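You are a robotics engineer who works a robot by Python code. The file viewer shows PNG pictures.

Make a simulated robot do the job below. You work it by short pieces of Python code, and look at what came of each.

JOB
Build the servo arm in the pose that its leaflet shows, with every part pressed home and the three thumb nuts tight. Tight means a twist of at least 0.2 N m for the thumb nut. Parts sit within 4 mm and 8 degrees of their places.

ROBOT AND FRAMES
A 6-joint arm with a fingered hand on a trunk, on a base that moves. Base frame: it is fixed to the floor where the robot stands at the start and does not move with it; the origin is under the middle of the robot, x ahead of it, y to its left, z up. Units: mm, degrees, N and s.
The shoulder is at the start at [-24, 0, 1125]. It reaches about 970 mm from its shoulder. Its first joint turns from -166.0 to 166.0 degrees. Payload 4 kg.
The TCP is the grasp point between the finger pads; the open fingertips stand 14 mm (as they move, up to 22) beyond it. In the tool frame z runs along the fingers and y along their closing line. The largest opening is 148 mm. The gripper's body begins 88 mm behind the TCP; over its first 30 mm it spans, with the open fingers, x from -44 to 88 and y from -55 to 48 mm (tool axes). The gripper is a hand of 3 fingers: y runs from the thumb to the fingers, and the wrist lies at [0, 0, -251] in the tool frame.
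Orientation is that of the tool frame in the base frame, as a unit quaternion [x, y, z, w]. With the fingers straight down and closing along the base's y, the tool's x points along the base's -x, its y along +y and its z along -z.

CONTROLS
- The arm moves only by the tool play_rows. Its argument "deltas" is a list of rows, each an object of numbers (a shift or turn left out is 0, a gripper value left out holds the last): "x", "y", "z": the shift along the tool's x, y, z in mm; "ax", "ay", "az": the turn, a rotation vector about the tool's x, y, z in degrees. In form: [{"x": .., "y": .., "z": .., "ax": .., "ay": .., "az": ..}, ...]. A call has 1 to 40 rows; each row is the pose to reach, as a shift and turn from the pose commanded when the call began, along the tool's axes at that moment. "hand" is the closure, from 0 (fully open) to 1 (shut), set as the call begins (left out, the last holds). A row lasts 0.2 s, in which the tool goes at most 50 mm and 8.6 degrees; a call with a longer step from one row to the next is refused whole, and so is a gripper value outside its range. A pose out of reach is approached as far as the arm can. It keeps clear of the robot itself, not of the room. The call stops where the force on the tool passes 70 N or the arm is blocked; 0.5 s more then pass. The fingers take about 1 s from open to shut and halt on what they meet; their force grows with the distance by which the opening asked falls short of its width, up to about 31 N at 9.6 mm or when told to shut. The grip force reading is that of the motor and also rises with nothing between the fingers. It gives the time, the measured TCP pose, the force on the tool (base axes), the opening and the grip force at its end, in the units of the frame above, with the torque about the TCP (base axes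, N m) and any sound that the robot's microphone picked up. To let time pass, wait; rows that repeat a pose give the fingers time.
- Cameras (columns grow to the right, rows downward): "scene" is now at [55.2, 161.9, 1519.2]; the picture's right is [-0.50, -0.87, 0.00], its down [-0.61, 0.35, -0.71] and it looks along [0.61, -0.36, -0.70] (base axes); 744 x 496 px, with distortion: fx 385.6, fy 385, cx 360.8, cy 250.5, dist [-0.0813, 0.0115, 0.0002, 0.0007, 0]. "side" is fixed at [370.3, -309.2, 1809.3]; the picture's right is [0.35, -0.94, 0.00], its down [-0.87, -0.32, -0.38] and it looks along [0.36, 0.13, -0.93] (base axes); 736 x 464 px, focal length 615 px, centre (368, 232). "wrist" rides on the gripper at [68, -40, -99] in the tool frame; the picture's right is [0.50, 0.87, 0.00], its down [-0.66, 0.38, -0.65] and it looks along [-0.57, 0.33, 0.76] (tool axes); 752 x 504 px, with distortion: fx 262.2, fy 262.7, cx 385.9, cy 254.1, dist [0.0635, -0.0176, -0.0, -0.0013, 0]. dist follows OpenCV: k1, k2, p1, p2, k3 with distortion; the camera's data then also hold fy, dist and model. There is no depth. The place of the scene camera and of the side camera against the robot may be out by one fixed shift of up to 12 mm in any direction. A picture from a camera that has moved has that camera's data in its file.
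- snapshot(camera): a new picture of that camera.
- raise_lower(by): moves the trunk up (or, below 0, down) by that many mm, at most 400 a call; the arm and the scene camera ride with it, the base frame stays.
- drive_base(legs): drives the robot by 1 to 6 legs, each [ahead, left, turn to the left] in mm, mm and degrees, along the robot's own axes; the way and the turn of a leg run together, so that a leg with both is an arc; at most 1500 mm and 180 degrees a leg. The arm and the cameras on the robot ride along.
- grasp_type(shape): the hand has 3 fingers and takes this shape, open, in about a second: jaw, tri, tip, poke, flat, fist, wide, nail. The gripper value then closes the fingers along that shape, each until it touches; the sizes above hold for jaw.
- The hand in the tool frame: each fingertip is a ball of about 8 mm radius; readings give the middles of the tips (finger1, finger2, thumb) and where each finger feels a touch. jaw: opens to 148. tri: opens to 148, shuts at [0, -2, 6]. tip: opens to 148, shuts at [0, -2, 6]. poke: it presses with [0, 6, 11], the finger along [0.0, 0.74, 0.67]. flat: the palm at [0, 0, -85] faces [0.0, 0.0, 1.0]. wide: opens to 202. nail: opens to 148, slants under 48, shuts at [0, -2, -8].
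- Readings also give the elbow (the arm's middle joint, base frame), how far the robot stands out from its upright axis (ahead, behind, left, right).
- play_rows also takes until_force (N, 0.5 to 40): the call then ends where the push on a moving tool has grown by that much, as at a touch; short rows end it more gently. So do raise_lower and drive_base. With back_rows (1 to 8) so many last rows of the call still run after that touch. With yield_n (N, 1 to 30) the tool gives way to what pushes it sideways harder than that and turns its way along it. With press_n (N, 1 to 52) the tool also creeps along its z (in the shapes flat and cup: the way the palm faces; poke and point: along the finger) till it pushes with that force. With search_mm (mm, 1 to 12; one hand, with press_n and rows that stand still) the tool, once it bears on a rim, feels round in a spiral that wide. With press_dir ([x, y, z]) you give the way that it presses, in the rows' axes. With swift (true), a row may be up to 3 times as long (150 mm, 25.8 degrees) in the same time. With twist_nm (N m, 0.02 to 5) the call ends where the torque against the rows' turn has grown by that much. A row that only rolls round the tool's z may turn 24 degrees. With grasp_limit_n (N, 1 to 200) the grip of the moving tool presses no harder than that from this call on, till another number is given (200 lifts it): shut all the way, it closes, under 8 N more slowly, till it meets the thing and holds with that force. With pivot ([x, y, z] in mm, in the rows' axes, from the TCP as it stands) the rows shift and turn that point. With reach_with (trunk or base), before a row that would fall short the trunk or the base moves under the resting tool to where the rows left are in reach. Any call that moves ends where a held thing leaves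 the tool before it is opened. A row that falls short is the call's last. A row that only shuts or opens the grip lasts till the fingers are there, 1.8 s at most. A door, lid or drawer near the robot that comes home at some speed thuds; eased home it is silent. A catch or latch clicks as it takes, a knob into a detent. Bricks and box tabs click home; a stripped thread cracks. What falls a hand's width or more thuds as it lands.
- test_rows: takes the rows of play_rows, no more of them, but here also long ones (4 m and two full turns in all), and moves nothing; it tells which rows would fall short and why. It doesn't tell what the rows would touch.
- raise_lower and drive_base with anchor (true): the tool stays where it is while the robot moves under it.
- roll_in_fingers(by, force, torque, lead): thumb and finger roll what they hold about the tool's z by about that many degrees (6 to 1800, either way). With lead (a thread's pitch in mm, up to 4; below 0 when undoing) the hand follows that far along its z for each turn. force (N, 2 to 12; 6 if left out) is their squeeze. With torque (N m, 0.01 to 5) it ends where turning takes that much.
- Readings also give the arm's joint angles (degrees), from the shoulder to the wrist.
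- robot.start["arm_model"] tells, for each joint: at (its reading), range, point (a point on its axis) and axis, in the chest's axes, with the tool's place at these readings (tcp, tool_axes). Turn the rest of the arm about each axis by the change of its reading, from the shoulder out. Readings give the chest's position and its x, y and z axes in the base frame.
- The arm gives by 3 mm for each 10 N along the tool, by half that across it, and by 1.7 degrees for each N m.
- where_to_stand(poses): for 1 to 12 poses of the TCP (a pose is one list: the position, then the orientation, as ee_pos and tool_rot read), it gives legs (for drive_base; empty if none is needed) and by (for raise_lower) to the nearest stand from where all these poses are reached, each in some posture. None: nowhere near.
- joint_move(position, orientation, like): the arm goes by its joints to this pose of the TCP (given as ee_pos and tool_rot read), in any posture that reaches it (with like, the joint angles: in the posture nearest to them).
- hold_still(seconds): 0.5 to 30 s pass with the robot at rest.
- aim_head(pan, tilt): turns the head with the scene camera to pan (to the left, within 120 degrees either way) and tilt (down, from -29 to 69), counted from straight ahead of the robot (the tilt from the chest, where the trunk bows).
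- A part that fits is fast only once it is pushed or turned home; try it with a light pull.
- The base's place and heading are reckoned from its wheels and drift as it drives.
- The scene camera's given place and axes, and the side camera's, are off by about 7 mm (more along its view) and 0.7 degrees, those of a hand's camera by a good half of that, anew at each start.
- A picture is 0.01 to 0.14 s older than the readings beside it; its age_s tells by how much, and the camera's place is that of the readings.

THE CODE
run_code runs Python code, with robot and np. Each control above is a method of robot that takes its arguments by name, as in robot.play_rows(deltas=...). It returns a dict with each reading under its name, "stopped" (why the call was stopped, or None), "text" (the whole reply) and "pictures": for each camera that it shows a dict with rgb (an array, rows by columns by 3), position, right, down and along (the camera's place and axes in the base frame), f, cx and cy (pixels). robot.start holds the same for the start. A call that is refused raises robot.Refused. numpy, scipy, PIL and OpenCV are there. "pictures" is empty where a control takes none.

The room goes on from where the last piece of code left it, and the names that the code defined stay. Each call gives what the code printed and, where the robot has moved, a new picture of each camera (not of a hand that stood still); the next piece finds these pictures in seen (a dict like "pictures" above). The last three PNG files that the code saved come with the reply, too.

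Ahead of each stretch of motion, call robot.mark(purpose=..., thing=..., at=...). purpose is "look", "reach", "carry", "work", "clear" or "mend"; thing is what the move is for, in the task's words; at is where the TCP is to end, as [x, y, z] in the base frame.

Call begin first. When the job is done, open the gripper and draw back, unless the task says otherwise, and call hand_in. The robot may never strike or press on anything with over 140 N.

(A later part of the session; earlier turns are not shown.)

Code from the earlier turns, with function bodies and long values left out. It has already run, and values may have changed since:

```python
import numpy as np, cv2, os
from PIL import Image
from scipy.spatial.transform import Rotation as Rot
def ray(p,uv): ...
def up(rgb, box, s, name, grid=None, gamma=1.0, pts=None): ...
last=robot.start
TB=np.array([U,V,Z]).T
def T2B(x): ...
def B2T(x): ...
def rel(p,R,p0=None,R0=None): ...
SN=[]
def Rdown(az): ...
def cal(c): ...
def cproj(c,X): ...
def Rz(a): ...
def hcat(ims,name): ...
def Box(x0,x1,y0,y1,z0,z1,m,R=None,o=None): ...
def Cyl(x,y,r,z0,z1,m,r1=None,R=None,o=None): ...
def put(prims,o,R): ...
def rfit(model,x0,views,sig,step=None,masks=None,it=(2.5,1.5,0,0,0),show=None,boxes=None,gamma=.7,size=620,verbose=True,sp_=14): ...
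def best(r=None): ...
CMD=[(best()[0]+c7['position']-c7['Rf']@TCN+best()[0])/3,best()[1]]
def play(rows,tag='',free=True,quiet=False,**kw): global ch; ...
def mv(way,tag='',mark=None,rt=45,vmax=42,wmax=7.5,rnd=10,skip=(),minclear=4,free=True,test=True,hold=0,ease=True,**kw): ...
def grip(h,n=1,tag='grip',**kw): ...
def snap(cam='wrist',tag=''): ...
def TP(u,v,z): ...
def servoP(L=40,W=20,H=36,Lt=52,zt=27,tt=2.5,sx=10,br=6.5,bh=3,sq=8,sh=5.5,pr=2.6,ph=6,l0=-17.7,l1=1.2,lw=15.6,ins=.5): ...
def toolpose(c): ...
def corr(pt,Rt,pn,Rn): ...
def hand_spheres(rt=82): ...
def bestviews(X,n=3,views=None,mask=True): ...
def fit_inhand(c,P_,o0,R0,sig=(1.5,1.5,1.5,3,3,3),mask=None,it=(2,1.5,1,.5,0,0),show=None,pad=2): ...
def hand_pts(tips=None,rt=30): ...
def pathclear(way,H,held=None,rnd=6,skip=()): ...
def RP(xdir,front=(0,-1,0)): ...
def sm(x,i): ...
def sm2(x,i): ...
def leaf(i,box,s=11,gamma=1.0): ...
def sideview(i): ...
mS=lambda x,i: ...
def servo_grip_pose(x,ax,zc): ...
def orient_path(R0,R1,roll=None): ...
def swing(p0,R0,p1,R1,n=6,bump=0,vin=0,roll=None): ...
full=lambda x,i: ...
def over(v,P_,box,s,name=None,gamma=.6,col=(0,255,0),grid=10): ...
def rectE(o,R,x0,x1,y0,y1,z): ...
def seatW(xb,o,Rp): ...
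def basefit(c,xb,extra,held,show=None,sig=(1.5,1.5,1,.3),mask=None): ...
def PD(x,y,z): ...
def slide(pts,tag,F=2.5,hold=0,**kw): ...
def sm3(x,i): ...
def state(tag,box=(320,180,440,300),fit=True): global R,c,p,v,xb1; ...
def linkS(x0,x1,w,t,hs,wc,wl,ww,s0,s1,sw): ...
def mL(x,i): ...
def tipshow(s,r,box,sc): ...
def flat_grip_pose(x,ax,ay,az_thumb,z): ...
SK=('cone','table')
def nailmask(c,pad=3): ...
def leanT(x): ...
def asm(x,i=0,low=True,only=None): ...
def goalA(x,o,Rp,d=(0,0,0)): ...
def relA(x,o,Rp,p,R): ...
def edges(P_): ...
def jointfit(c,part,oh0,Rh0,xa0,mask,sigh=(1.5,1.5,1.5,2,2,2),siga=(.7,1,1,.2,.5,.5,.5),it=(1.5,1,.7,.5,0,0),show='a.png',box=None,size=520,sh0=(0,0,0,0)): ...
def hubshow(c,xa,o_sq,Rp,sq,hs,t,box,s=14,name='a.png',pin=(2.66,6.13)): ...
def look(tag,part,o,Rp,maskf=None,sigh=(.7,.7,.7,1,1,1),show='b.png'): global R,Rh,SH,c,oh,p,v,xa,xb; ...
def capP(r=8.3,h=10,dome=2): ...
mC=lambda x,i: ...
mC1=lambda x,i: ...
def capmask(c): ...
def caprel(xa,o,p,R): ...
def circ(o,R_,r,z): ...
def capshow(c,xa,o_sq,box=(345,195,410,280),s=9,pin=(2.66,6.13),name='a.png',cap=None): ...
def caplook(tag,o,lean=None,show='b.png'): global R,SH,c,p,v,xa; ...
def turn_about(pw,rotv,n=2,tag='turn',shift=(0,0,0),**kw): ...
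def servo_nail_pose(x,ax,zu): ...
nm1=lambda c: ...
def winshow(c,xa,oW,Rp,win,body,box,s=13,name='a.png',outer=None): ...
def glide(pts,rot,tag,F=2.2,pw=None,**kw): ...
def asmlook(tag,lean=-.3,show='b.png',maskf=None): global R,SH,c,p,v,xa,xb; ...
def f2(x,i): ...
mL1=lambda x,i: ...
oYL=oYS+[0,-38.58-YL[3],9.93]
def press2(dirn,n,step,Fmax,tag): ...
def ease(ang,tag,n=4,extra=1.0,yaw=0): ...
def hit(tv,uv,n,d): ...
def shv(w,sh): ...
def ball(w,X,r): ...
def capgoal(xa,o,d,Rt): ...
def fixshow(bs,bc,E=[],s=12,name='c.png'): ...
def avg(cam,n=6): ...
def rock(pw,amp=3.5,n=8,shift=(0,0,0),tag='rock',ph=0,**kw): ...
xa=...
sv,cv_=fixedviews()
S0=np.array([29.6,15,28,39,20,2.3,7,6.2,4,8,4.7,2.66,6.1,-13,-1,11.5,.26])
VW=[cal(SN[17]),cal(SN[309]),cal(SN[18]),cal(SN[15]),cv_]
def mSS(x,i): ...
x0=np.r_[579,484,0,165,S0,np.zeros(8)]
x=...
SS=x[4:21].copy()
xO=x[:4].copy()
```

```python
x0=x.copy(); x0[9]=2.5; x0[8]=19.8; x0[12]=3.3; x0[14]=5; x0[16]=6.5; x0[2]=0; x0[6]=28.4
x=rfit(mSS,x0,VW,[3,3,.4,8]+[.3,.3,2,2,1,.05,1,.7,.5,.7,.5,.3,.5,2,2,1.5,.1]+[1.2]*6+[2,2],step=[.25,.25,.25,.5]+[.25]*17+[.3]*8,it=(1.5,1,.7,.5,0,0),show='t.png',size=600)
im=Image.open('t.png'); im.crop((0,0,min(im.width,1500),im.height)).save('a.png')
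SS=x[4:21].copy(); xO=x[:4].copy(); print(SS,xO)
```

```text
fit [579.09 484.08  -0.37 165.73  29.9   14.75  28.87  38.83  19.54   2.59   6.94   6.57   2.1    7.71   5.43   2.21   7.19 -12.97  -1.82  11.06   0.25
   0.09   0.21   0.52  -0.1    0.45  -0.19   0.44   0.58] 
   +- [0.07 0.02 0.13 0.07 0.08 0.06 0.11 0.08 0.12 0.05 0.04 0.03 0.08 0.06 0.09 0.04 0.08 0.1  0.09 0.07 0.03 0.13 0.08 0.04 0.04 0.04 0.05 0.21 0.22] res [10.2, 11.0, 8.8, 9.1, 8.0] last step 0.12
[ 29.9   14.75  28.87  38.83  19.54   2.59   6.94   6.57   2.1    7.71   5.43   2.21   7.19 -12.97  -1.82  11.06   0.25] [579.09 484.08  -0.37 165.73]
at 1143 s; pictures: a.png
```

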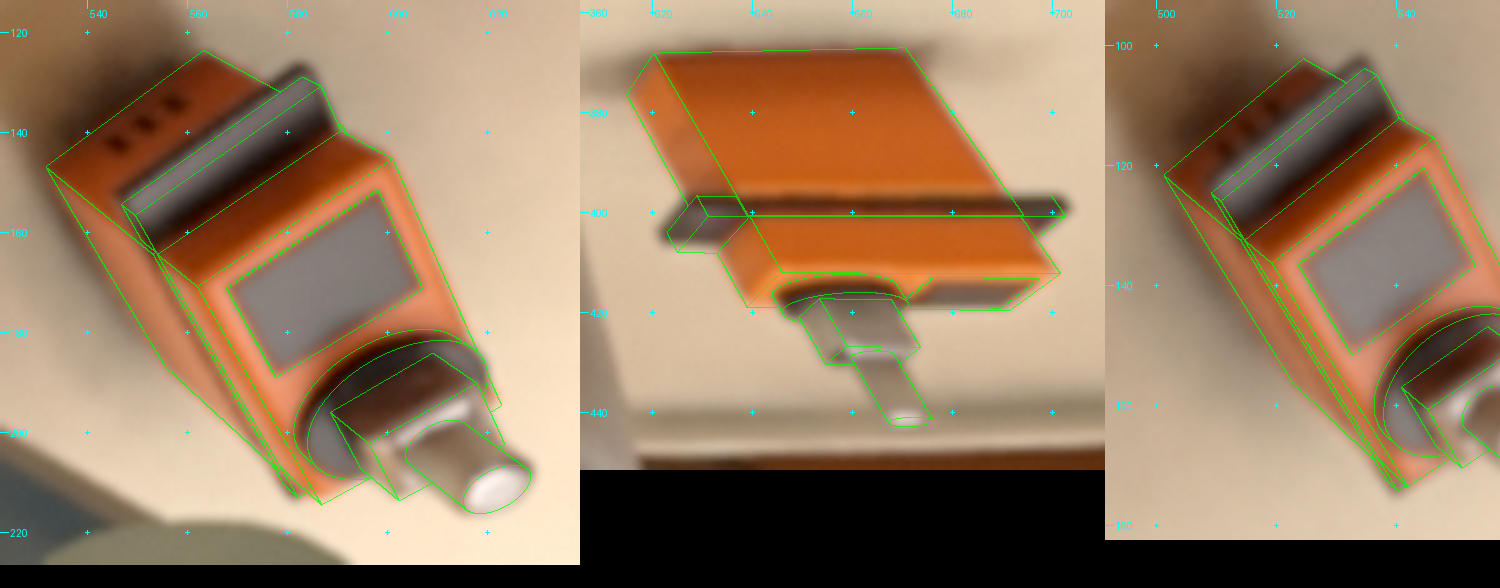

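```python
def servoQ(L,W,H,Lt,zt,tt,sx,br,bh,sq,sh,pr,ph,l0,l1,lw,tw):
    return [Box(-L/2,L/2,-W/2,W/2,0,H,'body'),Box(-Lt/2,Lt/2,-tw/2,tw/2,zt,zt+tt,'tab'),Box(l0,l1,-lw/2,lw/2,H,H+.2,'lab'),Cyl(sx,0,br,H,H+bh,'boss'),Box(sx-sq/2,sx+sq/2,-sq/2,sq/2,H+bh,H+bh+sh,'sq'),Cyl(sx,0,pr,H+bh+sh,H+bh+sh+ph,'pin')]
def mSS(x,i):
    P_=put(servoQ(*x[4:21]),TP(x[0],x[1],805.8+x[2]),TB@Rz(x[3]))
    if i>=1: P_=put(P_,VW[i]['right']*x[21+2*(i-1)]+VW[i]['down']*x[22+2*(i-1)],np.eye(3))
    return P_
x0=x.copy(); x0[20]=15.2; x0[7]=40; x0[5]=14.6
x=rfit(mSS,x0,VW,[3,3,.4,8]+[.3,.15,2,2,1,.3,1,.7,.5,.7,.5,.3,.5,2,2,1.5,.15]+[1.2]*6+[2,2],step=[.25,.25,.25,.5]+[.25]*16+[.15]+[.3]*8,it=(1.5,1,.7,.5,0,0),show='t.png',size=600)
im=Image.open('t.png'); im.crop((0,0,min(im.width,1500),im.height)).save('a.png')
SS=x[4:21].copy(); xO=x[:4].copy(); print(SS,xO)
VG=[sv,cv_]
def mG(x,i):
    return put(put(servoQ(*SS),TP(x[0],x[1],805.5),TB@Rz(x[3])),VG[i]['right']*x[4+2*i]+VG[i]['down']*x[5+2*i],np.eye(3))
xg=rfit(mG,np.r_[482,374,0,240,0,0,0,0],VG,[5,5,.01,10,1.5,1.5,1.5,1.5],step=[.25,.25,.25,.5]+[.3]*4,it=(2,1.5,1,.7,.5,0,0),show='b.png',size=500); xG=xg[:4].copy()
for uv in [(369.5,380),(370.5,400),(371.5,413),(380,418),(400,418)]:
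    r_=ray(sv,uv); t=(814-sv['position'][2])/r_[2]; print(B2T(sv['position']+t*r_))
up(sv['rgb'],(340,290,470,430),6,'c.png',grid=10)
```

```text
fit [578.86 484.18  -0.67 165.92  29.59  14.69  28.85  39.84  19.67   2.36   6.94   6.54   1.98   7.74   5.59   2.02   7.1  -13.04  -1.79  11.31  14.84
   0.59   0.55   0.51  -0.18   0.47  -0.32   0.61   0.77] 
   +- [0.06 0.02 0.12 0.06 0.06 0.03 0.11 0.08 0.12 0.08 0.04 0.03 0.08 0.06 0.09 0.04 0.07 0.11 0.08 0.06 0.06 0.11 0.07 0.04 0.04 0.04 0.04 0.2  0.19] res [10.2, 9.1, 8.7, 8.6, 7.8] last step 0.04
[ 29.59  14.69  28.85  39.84  19.67   2.36   6.94   6.54   1.98   7.74   5.59   2.02   7.1  -13.04  -1.79  11.31  14.84] [578.86 484.18  -0.67 165.92]
fit [479.73 371.74   0.   234.46  -0.78   1.22  -0.64   1.69] 
   +- [0.25 0.24 0.01 0.43 0.3  0.31 0.31 0.25] res [14.2, 7.4] last step 0.26
[450.52 371.34 814.  ]
[449.62 340.43 814.  ]
[449.59 320.7  814.  ]
[462.13 312.21 814.  ]
[493.05 309.78 814.  ]
at 1143 s; pictures: a.png, b.png, c.png
```

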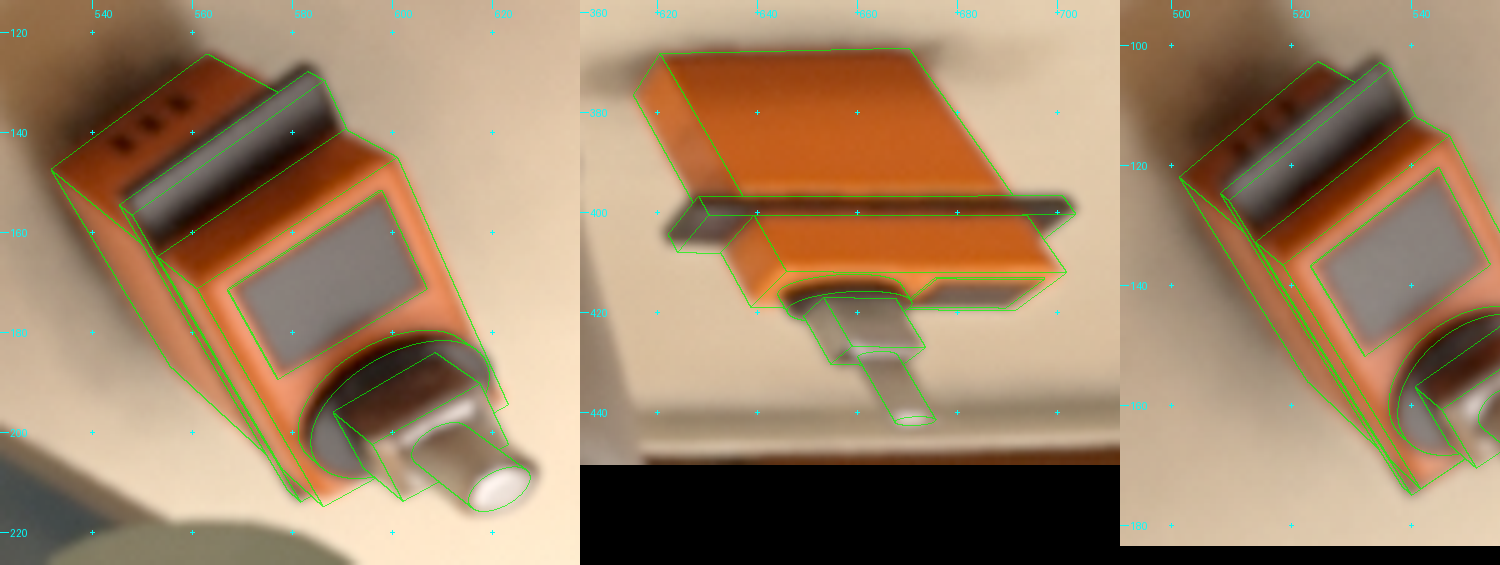

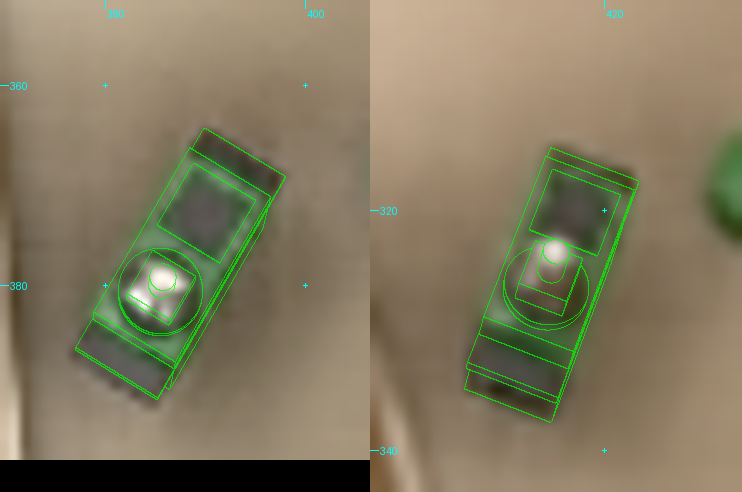

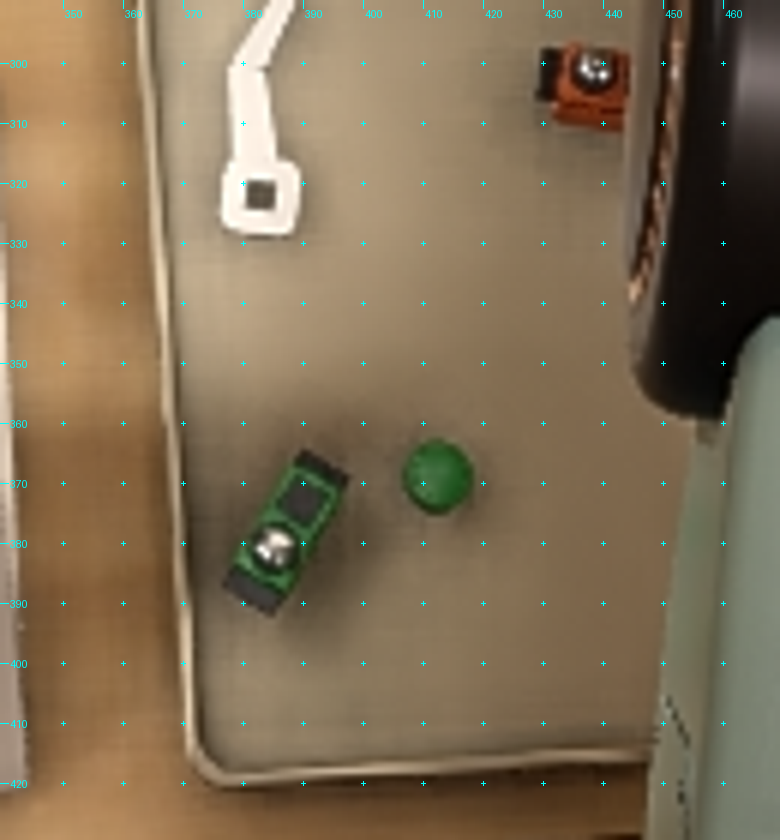

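```python
SQ=servoQ(*SS); ZF=805.15
def end_pose(x,ax,zu,off=150):
    o=TP(x[0],x[1],ZF); R=TB@Rz(x[3]); return o+R@np.array([ax,0,zu-1.0]),Rdown(x[3]+off)
pg,Rg=end_pose(xG,5.4,22.6); print(B2T(pg))
p0,R0=CMD[0].copy(),CMD[1].copy(); p1=p0+PD(0,-45,0)
way=[(p1,R0)]+swing(p1+PD(0,-15,0),R0,pg+[0,0,75]+T2B([8,6,0]),Rg,n=6,bump=10)+[(pg+[0,0,36],Rg)]
qs=pathclear(way,hand_spheres(23)); print(np.round(qs[::3]))
print([B2T(w[0]).round() for w in way])
```

```text
[476.6  367.35 826.75]
tilt 90 roll -25
hand [6, 25, 26, 26, 22, 18, 19, 26, 42, 51, 57, 63, 74, 89, 106, 123, 140, 149, 143, 140]
floor [956, 957, 962, 967, 973, 979, 975, 969, 963, 957, 948, 940, 931, 922, 914, 905, 895, 880, 858, 848]
rows 20 ikerr 0.0 maxdq 10.4 qend [ -8.  22.   0. 132.  -3.  18. 163.] {'leaflet': (-4, 14, 11), 'table': (48, 17, 19), 'wall': (130, 21, 0)}
[[  9.  58.   0.  64.  83. 100. 139.]
 [ 11.  50.   0.  76.  72.  93. 131.]
 [  9.  38.   0.  91.  62.  78. 125.]
 [  6.  29.   0. 104.  52.  62. 123.]
 [  2.  22.   0. 115.  40.  47. 127.]
 [ -3.  17.   0. 125.  20.  32. 140.]
 [ -7.  21.   0. 132.  -3.  19. 162.]]
[array([ 426.,  638., 1051.]), array([ 415.,  594., 1031.]), array([ 405.,  550., 1010.]), array([411., 506., 987.]), array([428., 462., 960.]), array([454., 418., 932.]), array([485., 373., 902.]), array([477., 367., 863.])]
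at 1143 s; pictures: none, as the robot has not moved
```

```python
def bow(way,off):
    n=len(way); return [(p+T2B(off)*np.sin(np.pi*(k+1)/n),R) for k,(p,R) in enumerate(way)]
way=[(p1,R0)]+bow(swing(p1+PD(0,-15,0),R0,pg+[0,0,75]+T2B([10,4,0]),Rg,n=6,bump=0),(75,0,0))+[(pg+[0,0,36],Rg)]
qs=pathclear(way,hand_spheres(23)); print([B2T(w[0]).round() for w in way])
robot.mark(purpose='clear',thing='yellow cap',at=[float(x) for x in p1])
r=grip(.80,2,tag='ycap_release')
r=mv(way,'to_green',mark=('reach','green servo'),rt=23,skip=SK,hold=1)
c=snap('wrist','to_green'); v=cal(c)
xg=rfit(lambda x,i:put(SQ,TP(x[0],x[1],ZF+x[2]),TB@Rz(x[3])),xG,[v],[3,3,.5,4],step=[.25,.25,.25,.5],masks=[nailmask(c,2)],it=(3,2,1.5,1,.5,0,0),show='a.png'); print(xg)
```

```text
tilt 90 roll -25
hand [6, 26, 41, 53, 64, 71, 79, 88, 99, 112, 123, 128, 130, 133, 138, 145, 150, 152, 143, 140]
floor [956, 957, 959, 963, 967, 971, 968, 961, 955, 948, 940, 932, 924, 917, 909, 902, 894, 880, 858, 848]
rows 20 ikerr 0.0 maxdq 13.1 qend [ -8.  22.   0. 132.  -3.  18. 163.] {'leaflet': (40, 27, 19), 'table': (48, 17, 19), 'wall': (130, 21, 0)}
[array([ 426.,  638., 1051.]), array([ 452.,  593., 1026.]), array([ 471.,  549., 1001.]), array([487., 505., 977.]), array([494., 460., 952.]), array([493., 416., 927.]), array([487., 371., 902.]), array([477., 367., 863.])]
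[ycap_release] t=1144.1 T [ 380.05  638.06 1052.31] dev [-0.55 -0.21  0.99] F(T) [ 0.2 -0.3  0. ] M(T) [ 0.03 -0.    0.02] open 29.4 grip 0.0 q [  8  58  65  83  99 139]
   meanF(T) [-0.16 -0.05 -0.37]
   tips [[20.4, 11.2, -7.8], [-18.6, 11.6, -9.5], [-1.1, -23.7, -8.2]] touch None
[to_green] t=1147.5 T [476.74 367.51 862.61] dev [ 0.15  0.16 -0.14] F(T) [-0.   0.2  0.9] M(T) [0.03 0.02 0.  ] open 29.6 grip 0.0 q [ -8  22 132  -4  18 163]
fit [478.65 369.97   0.29 234.25] 
   +- [0.07 0.09 0.16 0.15] res [8.7] last step 0.1
[478.65 369.97   0.29 234.25]
at 1148 s; pictures: scene, wrist, side, a.png
```

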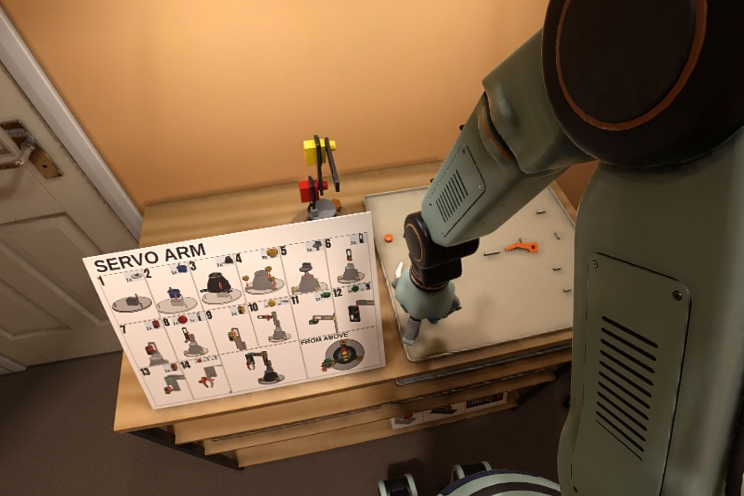

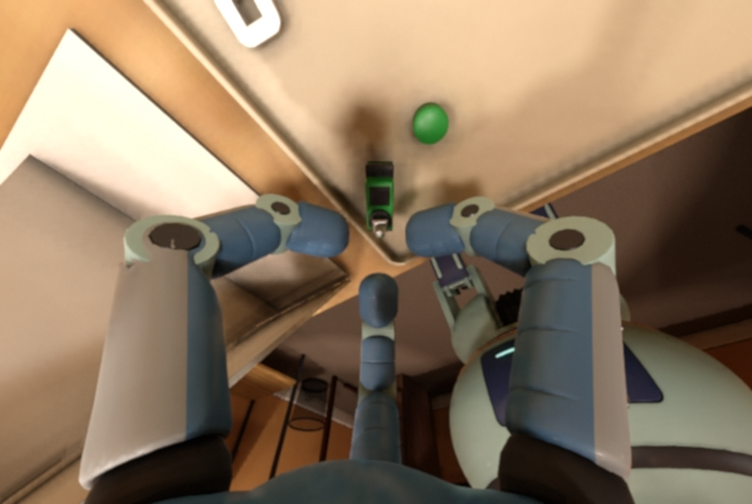

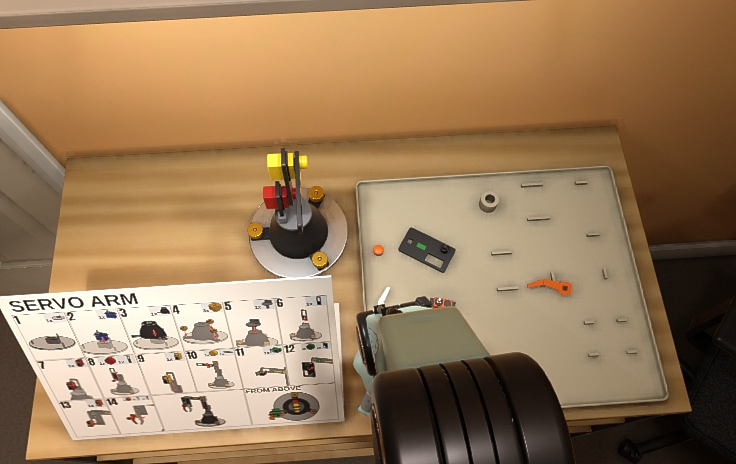

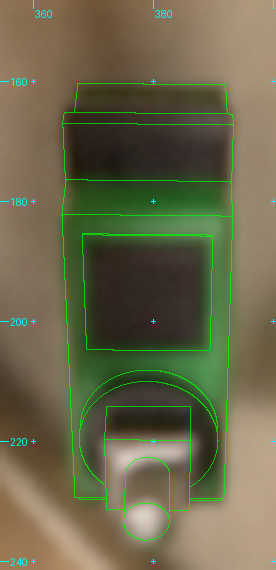

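```python
xG=xg.copy(); pg,Rg=end_pose(xG,5.4,22.8); pn,Rn=toolpose(c); pc,Rc=corr(pg,Rg,pn,Rn)
rows=[rel(pc+[0,0,h],Rc,*CMD) for h in (28,18,10,4,1,0)]
r=play(rows,'green_down',free=False); print(r['fingertips'],r.get('touch'))
c=snap('wrist','green_down'); v=cal(c); p,R=toolpose(c)
xg=rfit(lambda x,i:put(SQ,TP(x[0],x[1],ZF+x[2]),TB@Rz(x[3])),xG,[v],[1.5,1.5,.5,2],step=[.25,.25,.25,.5],masks=[nailmask(c,2)],it=(2,1.5,1,.5,0,0),show='a.png')
Rs=TB@Rz(xg[3]); print('TCP in servo',(Rs.T@(p-TP(xg[0],xg[1],ZF+xg[2]))).round(2))
```

```text
[green_down] t=1149.0 T [475.92 365.59 825.97] dev [ 0.56  0.26 -0.54] F(T) [ 0.4 -0.7 -1. ] M(T) [0.04 0.   0.  ] open 29.6 grip 0.1 q [ -8  28 132  -5  12 164]
[[20.1, 11.9, -8.1], [-18.6, 11.6, -9.5], [-1.1, -23.7, -8.2]] None
fit [478.69 370.35  -0.22 234.51] 
   +- [0.08 0.1  0.16 0.14] res [6.2] last step 0.05
TCP in servo [ 5.26  0.74 21.73]
at 1149 s; pictures: scene, wrist, side, a.png
```

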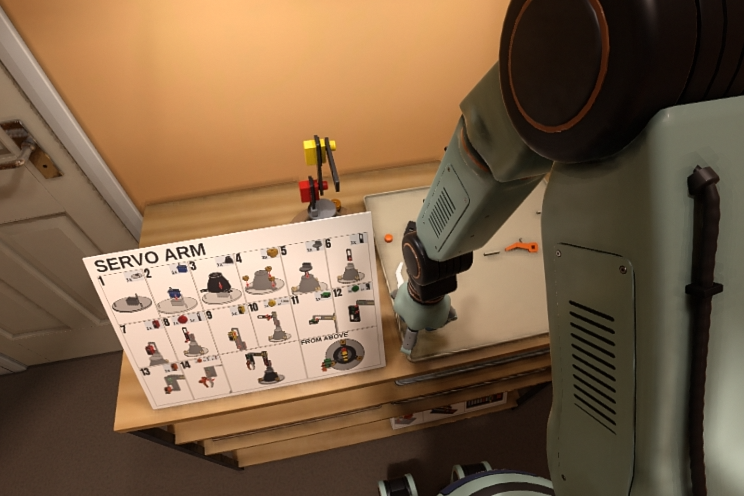

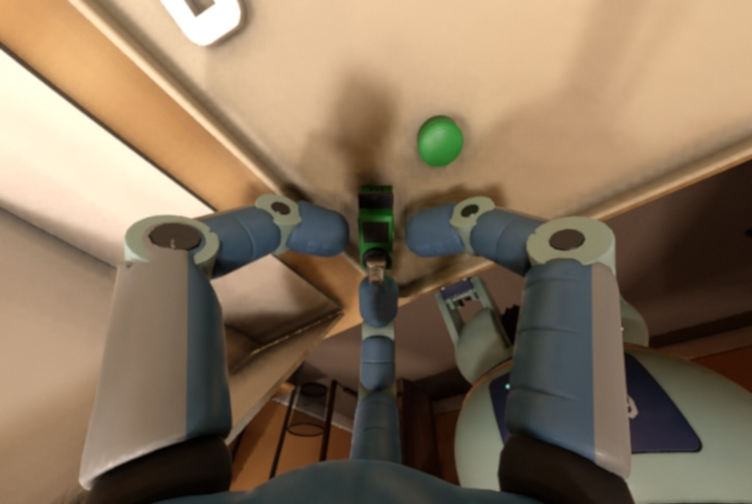

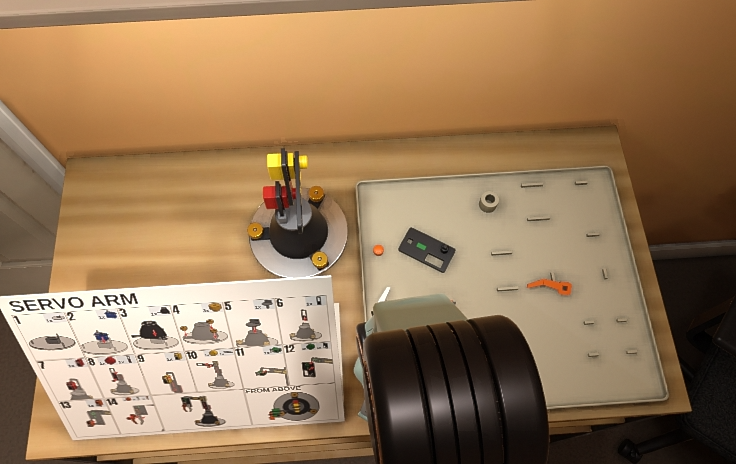

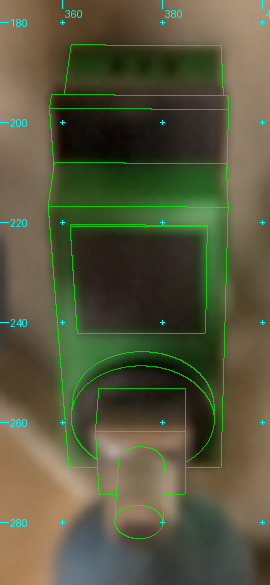

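```python
r=grip(.97,2,grasp_limit_n=7)
c=snap('wrist','green_grip'); p,R=toolpose(c)
o0=R.T@(TP(xg[0],xg[1],ZF+xg[2])-p); R0_=R.T@TB@Rz(xg[3])
oh,Rh=fit_inhand(c,SQ,o0,R0_,sig=(1,1,.4,1.5,1.5,3),mask=nailmask(c,1),show='a.png'); print(o0,oh,Rot.from_matrix(Rh@R0_.T).as_rotvec(degrees=True))
oGS=oYL+np.array([-81.1,19.7,0]); RG=RP([-1,0,0]); oWG=oYL+np.array([-81.1,0,0])
pg,Rg=goalA(xa,oGS,RG,(0,-32,0)); print(B2T(pg),B2T(Rg[:,0]))
p0,R0=best()
way=[(p0+[0,0,30],R0)]+bow(swing(p0+[0,0,50]+T2B([8,4,0]),R0,pg+PD(0,-35,0),Rg,n=6,bump=15),(55,0,0))+[(pg,Rg)]
qs=pathclear(way,hand_pts(last['fingertips']),put(SQ,oh,Rh)); print(np.round(qs[::3])); print([B2T(w[0]).round() for w in way])
```

```text
[grip] t=1150.0 T [475.92 364.98 825.95] dev [ 0.56 -0.35 -0.57] F(T) [ 0.1 -0.  -0.1] M(T) [ 0.03  0.02 -0.03] open 17.0 grip 4.1 q [ -8  28 132  -5  12 164]
   meanF(T) [0.25 0.01 0.66]
   tips [[12.8, 8.3, -8.9], [-11.4, 6.7, -10.0], [0.5, -16.6, -9.3]] touch [[10.9, 3.0, -3.7], [-5.5, 4.2, -9.6], [4.1, -11.2, -5.4]]
fit [ 6.4  -3.14 21.38 -1.71  0.63  6.33] 
   +- [0.15 0.12 0.17 0.23 0.22 0.19] res [6.0] last step 0.16
[ 4.38 -3.76 21.74] [ 6.4  -3.14 21.38] [-1.71  0.63  6.33]
[ 407.01  549.29 1051.03] [-0.    0.92 -0.4 ]
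tilt 93 roll -41
hand [138, 145, 153, 149, 137, 126, 117, 109, 103, 97, 89, 83, 78, 74, 70, 69, 70, 69, 46, 36]
floor [842, 865, 884, 902, 916, 927, 937, 945, 953, 960, 967, 974, 979, 983, 987, 990, 994, 984, 978, 978]
part [200, 196, 187, 179, 173, 168, 164, 150, 136, 120, 104, 89, 75, 63, 54, 49, 48, 46, 25, 15]
part low [820, 843, 863, 880, 895, 907, 919, 931, 942, 954, 965, 976, 987, 998, 1009, 1019, 1030, 1041, 1044, 1044]
rows 20 ikerr 0.0 maxdq 18.4 qend [ 12.  49.   0.  89.  80. 102.  57.] {'leaflet': (34, 15, 19), 'table': (27, 26, 0), 'wall': (181, 31, 18)}
[[ -8.  26.   0. 132.  -4.  14. 164.]
 [  2.  19.   0. 127.  29.  30. 119.]
 [  9.  21.   0. 119.  43.  48.  95.]
 [ 14.  27.   0. 111.  53.  65.  81.]
 [ 16.  34.   0. 103.  61.  80.  70.]
 [ 16.  43.   0.  94.  70.  94.  62.]
 [ 13.  49.   0.  88.  79. 103.  58.]]
[array([476., 365., 856.]), array([479., 399., 913.]), array([472., 430., 947.]), array([462., 460., 978.]), array([ 450.,  490., 1006.]), array([ 441.,  520., 1029.]), array([ 442.,  549., 1051.]), array([ 407.,  549., 1051.])]
at 1150 s; pictures: scene, wrist, side, a.png
```

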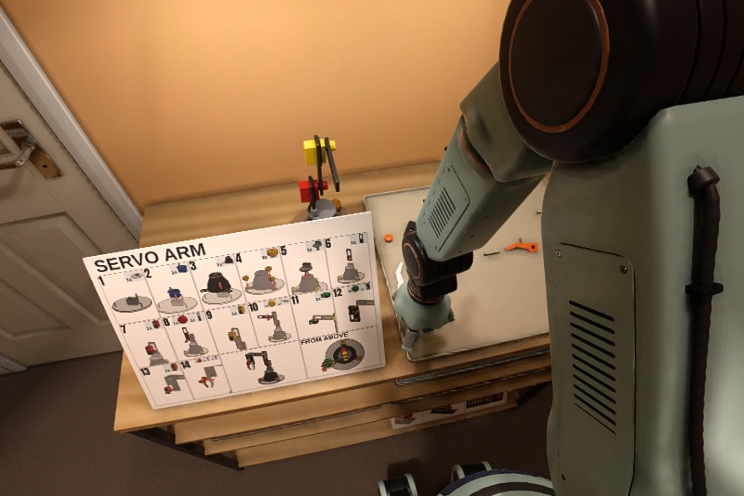

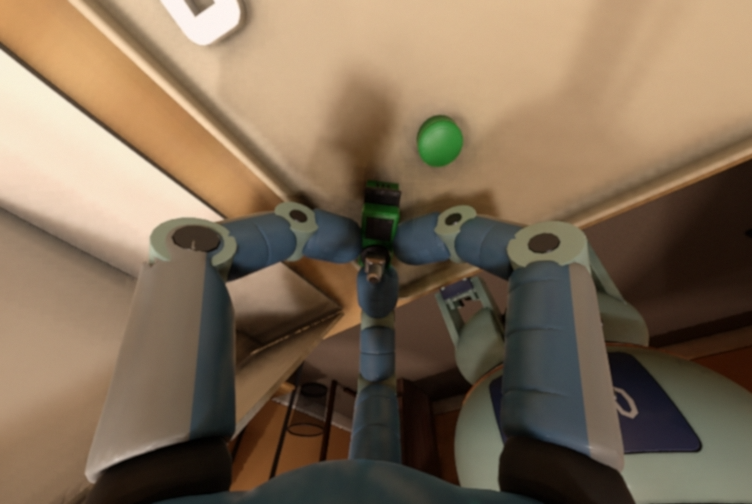

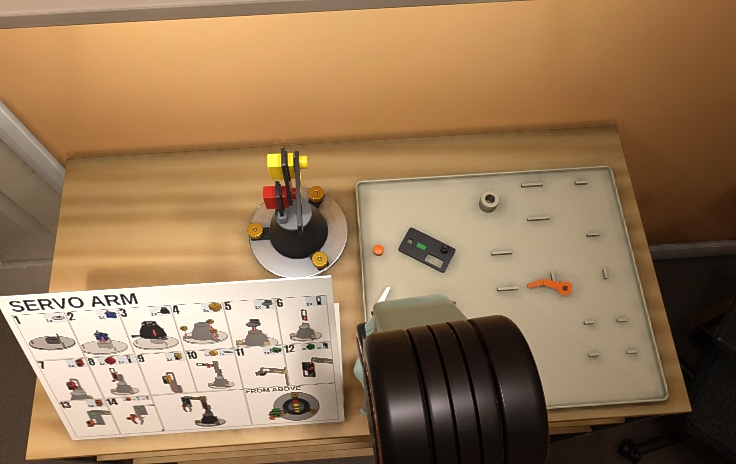

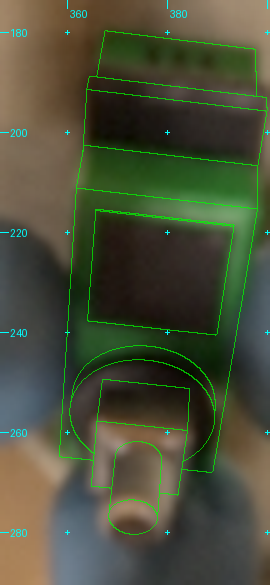

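```python
robot.mark(purpose='carry',thing='green servo',at=[float(x) for x in pg])
r=play([rel(CMD[0]+[0,0,h],CMD[1],*CMD) for h in (3,10,19,28)],'green_lift',free=False); print(r['fingertips'],r.get('touch'))
c=snap('wrist','green_lift'); o0,R0_=oh.copy(),Rh.copy()
oh,Rh=fit_inhand(c,SQ,oh,Rh,sig=(1.5,1.5,.7,4,4,4),mask=nailmask(c,1),it=(2.5,2,1.5,1,.5,0,0),show='a.png'); print(o0,oh,Rot.from_matrix(Rh@R0_.T).as_rotvec(degrees=True),Rh[:,2])
```

```text
[green_lift] t=1151.3 T [476.13 364.78 854.48] dev [ 0.77 -0.55 -0.04] F(T) [ 1.8 -0.4 -0.4] M(T) [ 0.01  0.04 -0.03] open 16.4 grip 5.0 q [ -8  24 133  -4  16 164]
[[13.5, 8.4, -7.7], [-11.4, 6.7, -10.0], [0.5, -15.9, -7.8]] [[11.7, 1.3, -3.2], [-5.1, 2.4, -7.7], [4.4, -11.1, -3.7]]
fit [ 7.76 -4.27 21.37  1.03  1.25 -4.13] 
   +- [0.13 0.11 0.17 0.21 0.23 0.16] res [7.6] last step 0.07
[ 6.4  -3.14 21.38] [ 7.76 -4.27 21.37] [ 1.03  1.25 -4.13] [-0.03 -0.01 -1.  ]
at 1151 s; pictures: scene, wrist, side, a.png
```

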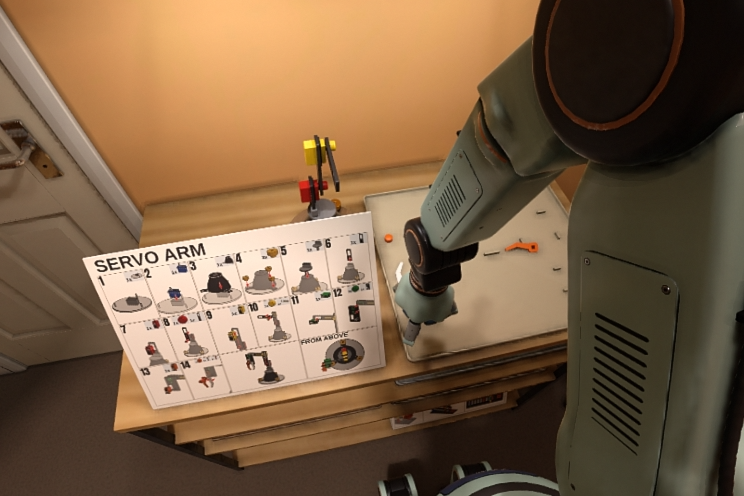

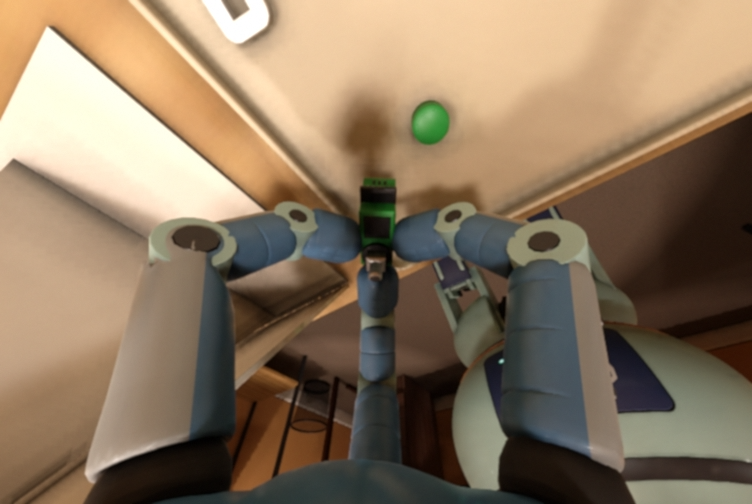

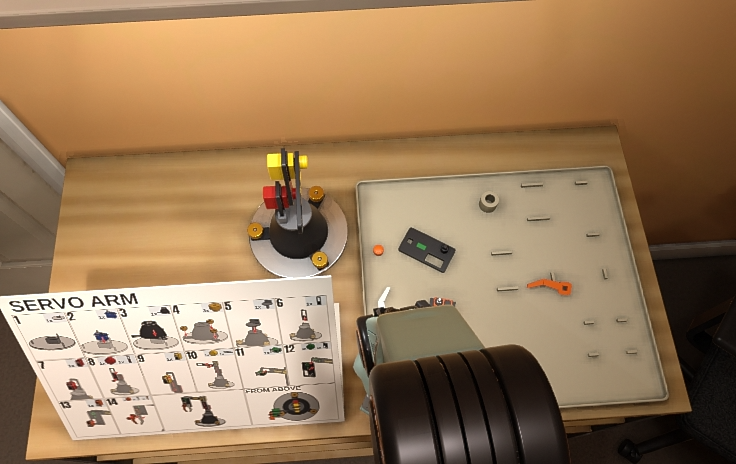

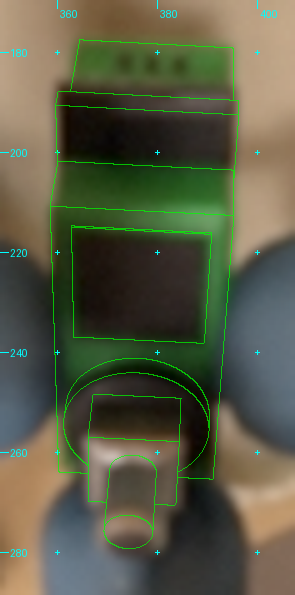

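```python
pg,Rg=goalA(xa,oGS,RG,(0,-32,0)); p0,R0=CMD[0].copy(),CMD[1].copy()
way=bow(swing(p0+[0,0,15]+T2B([6,3,0]),R0,pg+PD(0,-30,0),Rg,n=6,bump=15),(55,0,0))+[(pg,Rg)]
qs=pathclear(way,hand_pts(last['fingertips']),put(SQ,oh,Rh))
r=mv(way,'green_carry',rt=16,skip=SK,wmax=6,hold=1); print(r['fingertips'],r.get('touch'))
c=snap('wrist','green_carry'); o0,R0_=oh.copy(),Rh.copy()
oh,Rh=fit_inhand(c,SQ,oh,Rh,sig=(1.5,1.5,.7,4,4,4),mask=nailmask(c,1),it=(2.5,2,1.5,1,.5,0,0),show='c.png'); print(o0,oh,Rot.from_matrix(Rh@R0_.T).as_rotvec(degrees=True),Rh[:,2])
e,a=look('green1',SQ,oGS,RG,maskf=nm1); print(xa)
winshow(c,xa,oWG,RG,(30.2,15.6),(29.6,14.7),(345,150,410,235),s=9)
```

```text
tilt 92 roll -39
hand [145, 153, 150, 139, 128, 118, 109, 102, 96, 88, 80, 75, 70, 65, 63, 64, 64, 45, 35]
floor [864, 881, 897, 910, 921, 932, 940, 948, 956, 963, 970, 976, 980, 984, 988, 992, 988, 980, 980]
part [193, 184, 176, 170, 164, 161, 150, 136, 121, 105, 89, 74, 61, 51, 45, 44, 42, 24, 15]
part low [844, 861, 877, 891, 903, 915, 927, 939, 950, 962, 973, 985, 996, 1007, 1017, 1028, 1039, 1044, 1044]
rows 19 ikerr 0.0 maxdq 18.0 qend [ 12.  49.   0.  88.  79. 102.  62.] {'leaflet': (32, 15, 18), 'table': (49, 8, 0), 'wall': (179, 31, 18)}
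[green_carry] t=1155.4 T [ 407.85  548.49 1051.02] dev [ 0.62  0.36 -0.29] F(T) [-0.7 -0.6 -0.2] M(T) [0.   0.01 0.  ] open 15.8 grip 4.7 q [ 12  49  88  79 102  62]
[[14.1, 7.0, -7.5], [-11.1, 5.6, -10.8], [0.5, -15.4, -8.2]] [[10.8, 2.2, -6.6], [-4.9, 2.0, -7.6], [2.9, -10.1, -6.9]]
fit [ 9.78 -2.05 20.84 -5.1   2.37 -1.46] 
   +- [0.12 0.1  0.15 0.21 0.2  0.18] res [10.6] last step 0.1
[ 7.76 -4.27 21.37] [ 9.78 -2.05 20.84] [-5.1   2.37 -1.46] [-0.08 -0.1  -0.99]
fit [  9.57  -2.47  20.92   0.95  -0.34  -0.17 347.97 637.96 809.16  88.98   0.53   0.2    0.63  -1.77  -0.28  -1.32  -0.2 ] 
   +- [0.08 0.07 0.11 0.18 0.19 0.17 0.03 0.02 0.02 0.05 0.02 0.01 0.05 0.09 0.11 0.1  0.15] res [9.9, 17.3, 18.4] last step 0.12
part minus seat (XYZ) [  0.88 -32.8   -3.34] turn [-4.4 -1.9 -0.2]
[347.97 637.96 809.16  88.98   0.53   0.2    0.63]
at 1155 s; pictures: scene, wrist, side, c.png, b.png, a.png
```

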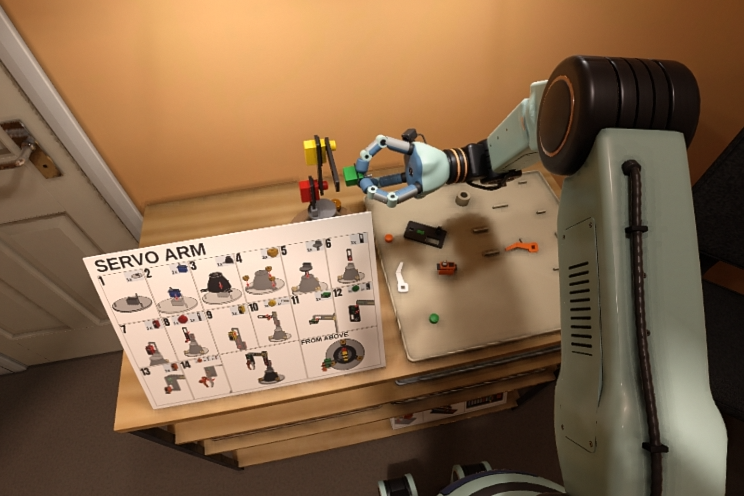

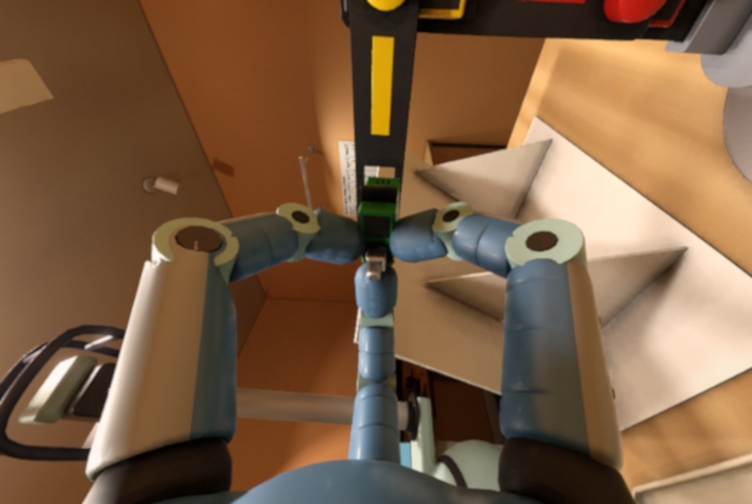

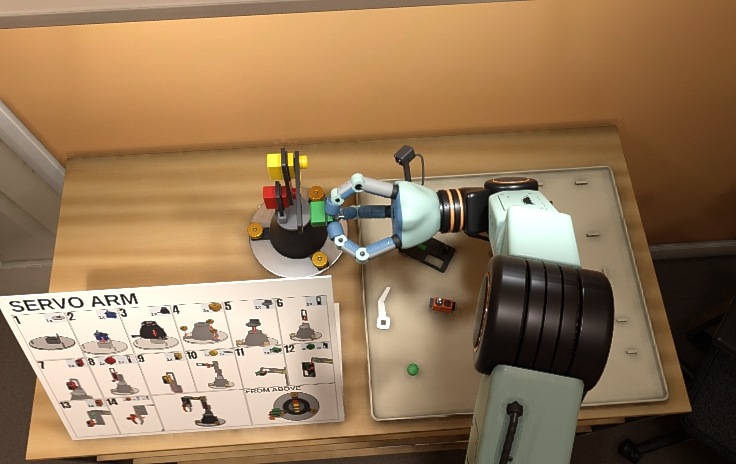

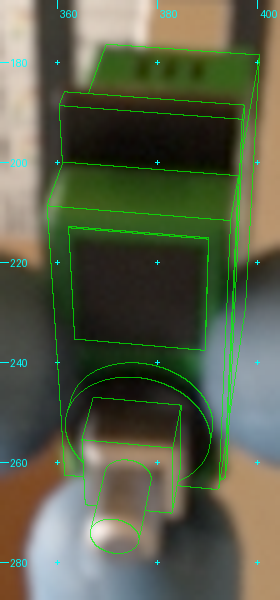

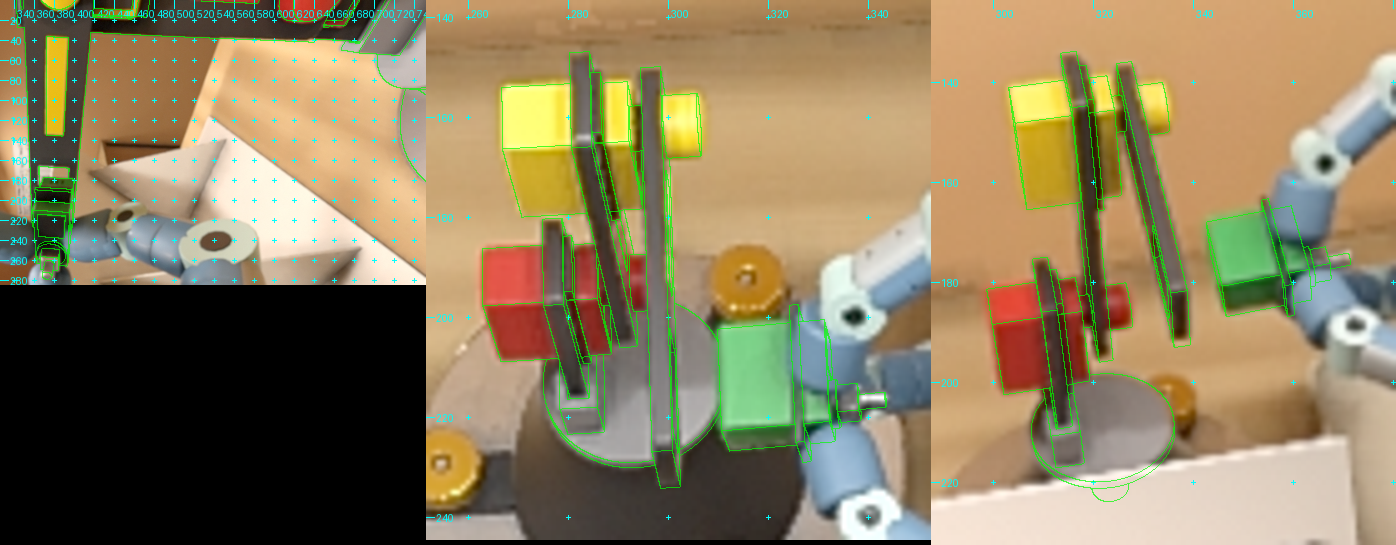

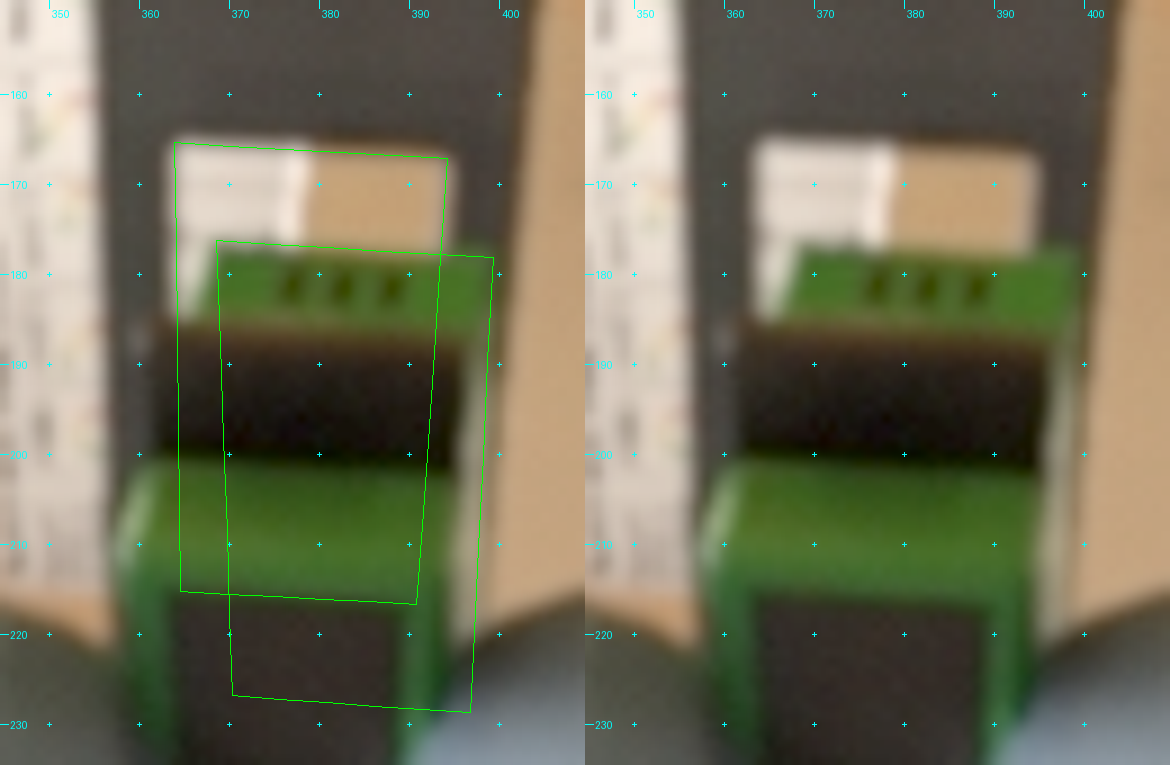

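```python
pg,Rg=goalA(xa,oGS,RG,(0,-22.0,0))
r=mv(corr(pg,Rg,p,R),'green_in',rt=16,skip=SK,vmax=5,wmax=2,hold=1); print(r['fingertips'],r.get('touch'))
e,a=look('green2',SQ,oGS,RG,maskf=nm1); print(xa)
winshow(c,xa,oWG,RG,(30.2,15.6),(29.6,14.7),(345,155,410,215),s=10)
E=[rectE(p+R@oh,R@Rh,-14.8,14.8,-7.35,7.35,0)]; oo,R_=leanT(xa); E.append(rectE(oo+R_@oWG,R_@RG,-15.1,15.1,-7.8,7.8,0))
fixshow((290,195,325,240),(322,160,357,205),E,s=10)
```

```text
[green_in] t=1156.4 T [ 397.73  546.76 1053.34] dev [ 0.98 -0.79 -0.  ] F(T) [-0.1 -0.  -0.5] M(T) [ 0.02  0.   -0.03] open 15.9 grip 5.5 q [ 11  51  88  82 105  63]
[[13.8, 7.9, -8.4], [-11.1, 5.6, -10.8], [0.5, -15.4, -8.2]] [[10.8, 1.9, -5.7], [-5.5, 2.7, -7.1], [3.4, -10.4, -5.7]]
fit [  9.33  -2.71  21.18   0.84   0.04   1.03 348.05 637.83 809.15  88.99   0.54   0.31   0.53  -1.79  -0.21  -1.6   -0.01] 
   +- [0.07 0.06 0.08 0.13 0.14 0.13 0.04 0.02 0.02 0.04 0.03 0.01 0.05 0.09 0.12 0.1  0.15] res [10.5, 17.9, 19.1] last step 0.14
part minus seat (XYZ) [ -0.97 -22.13   0.64] turn [ 0.6  0.9 -0.5]
[348.05 637.83 809.15  88.99   0.54   0.31   0.53]
at 1156 s; pictures: scene, wrist, side, b.png, a.png, c.png
```

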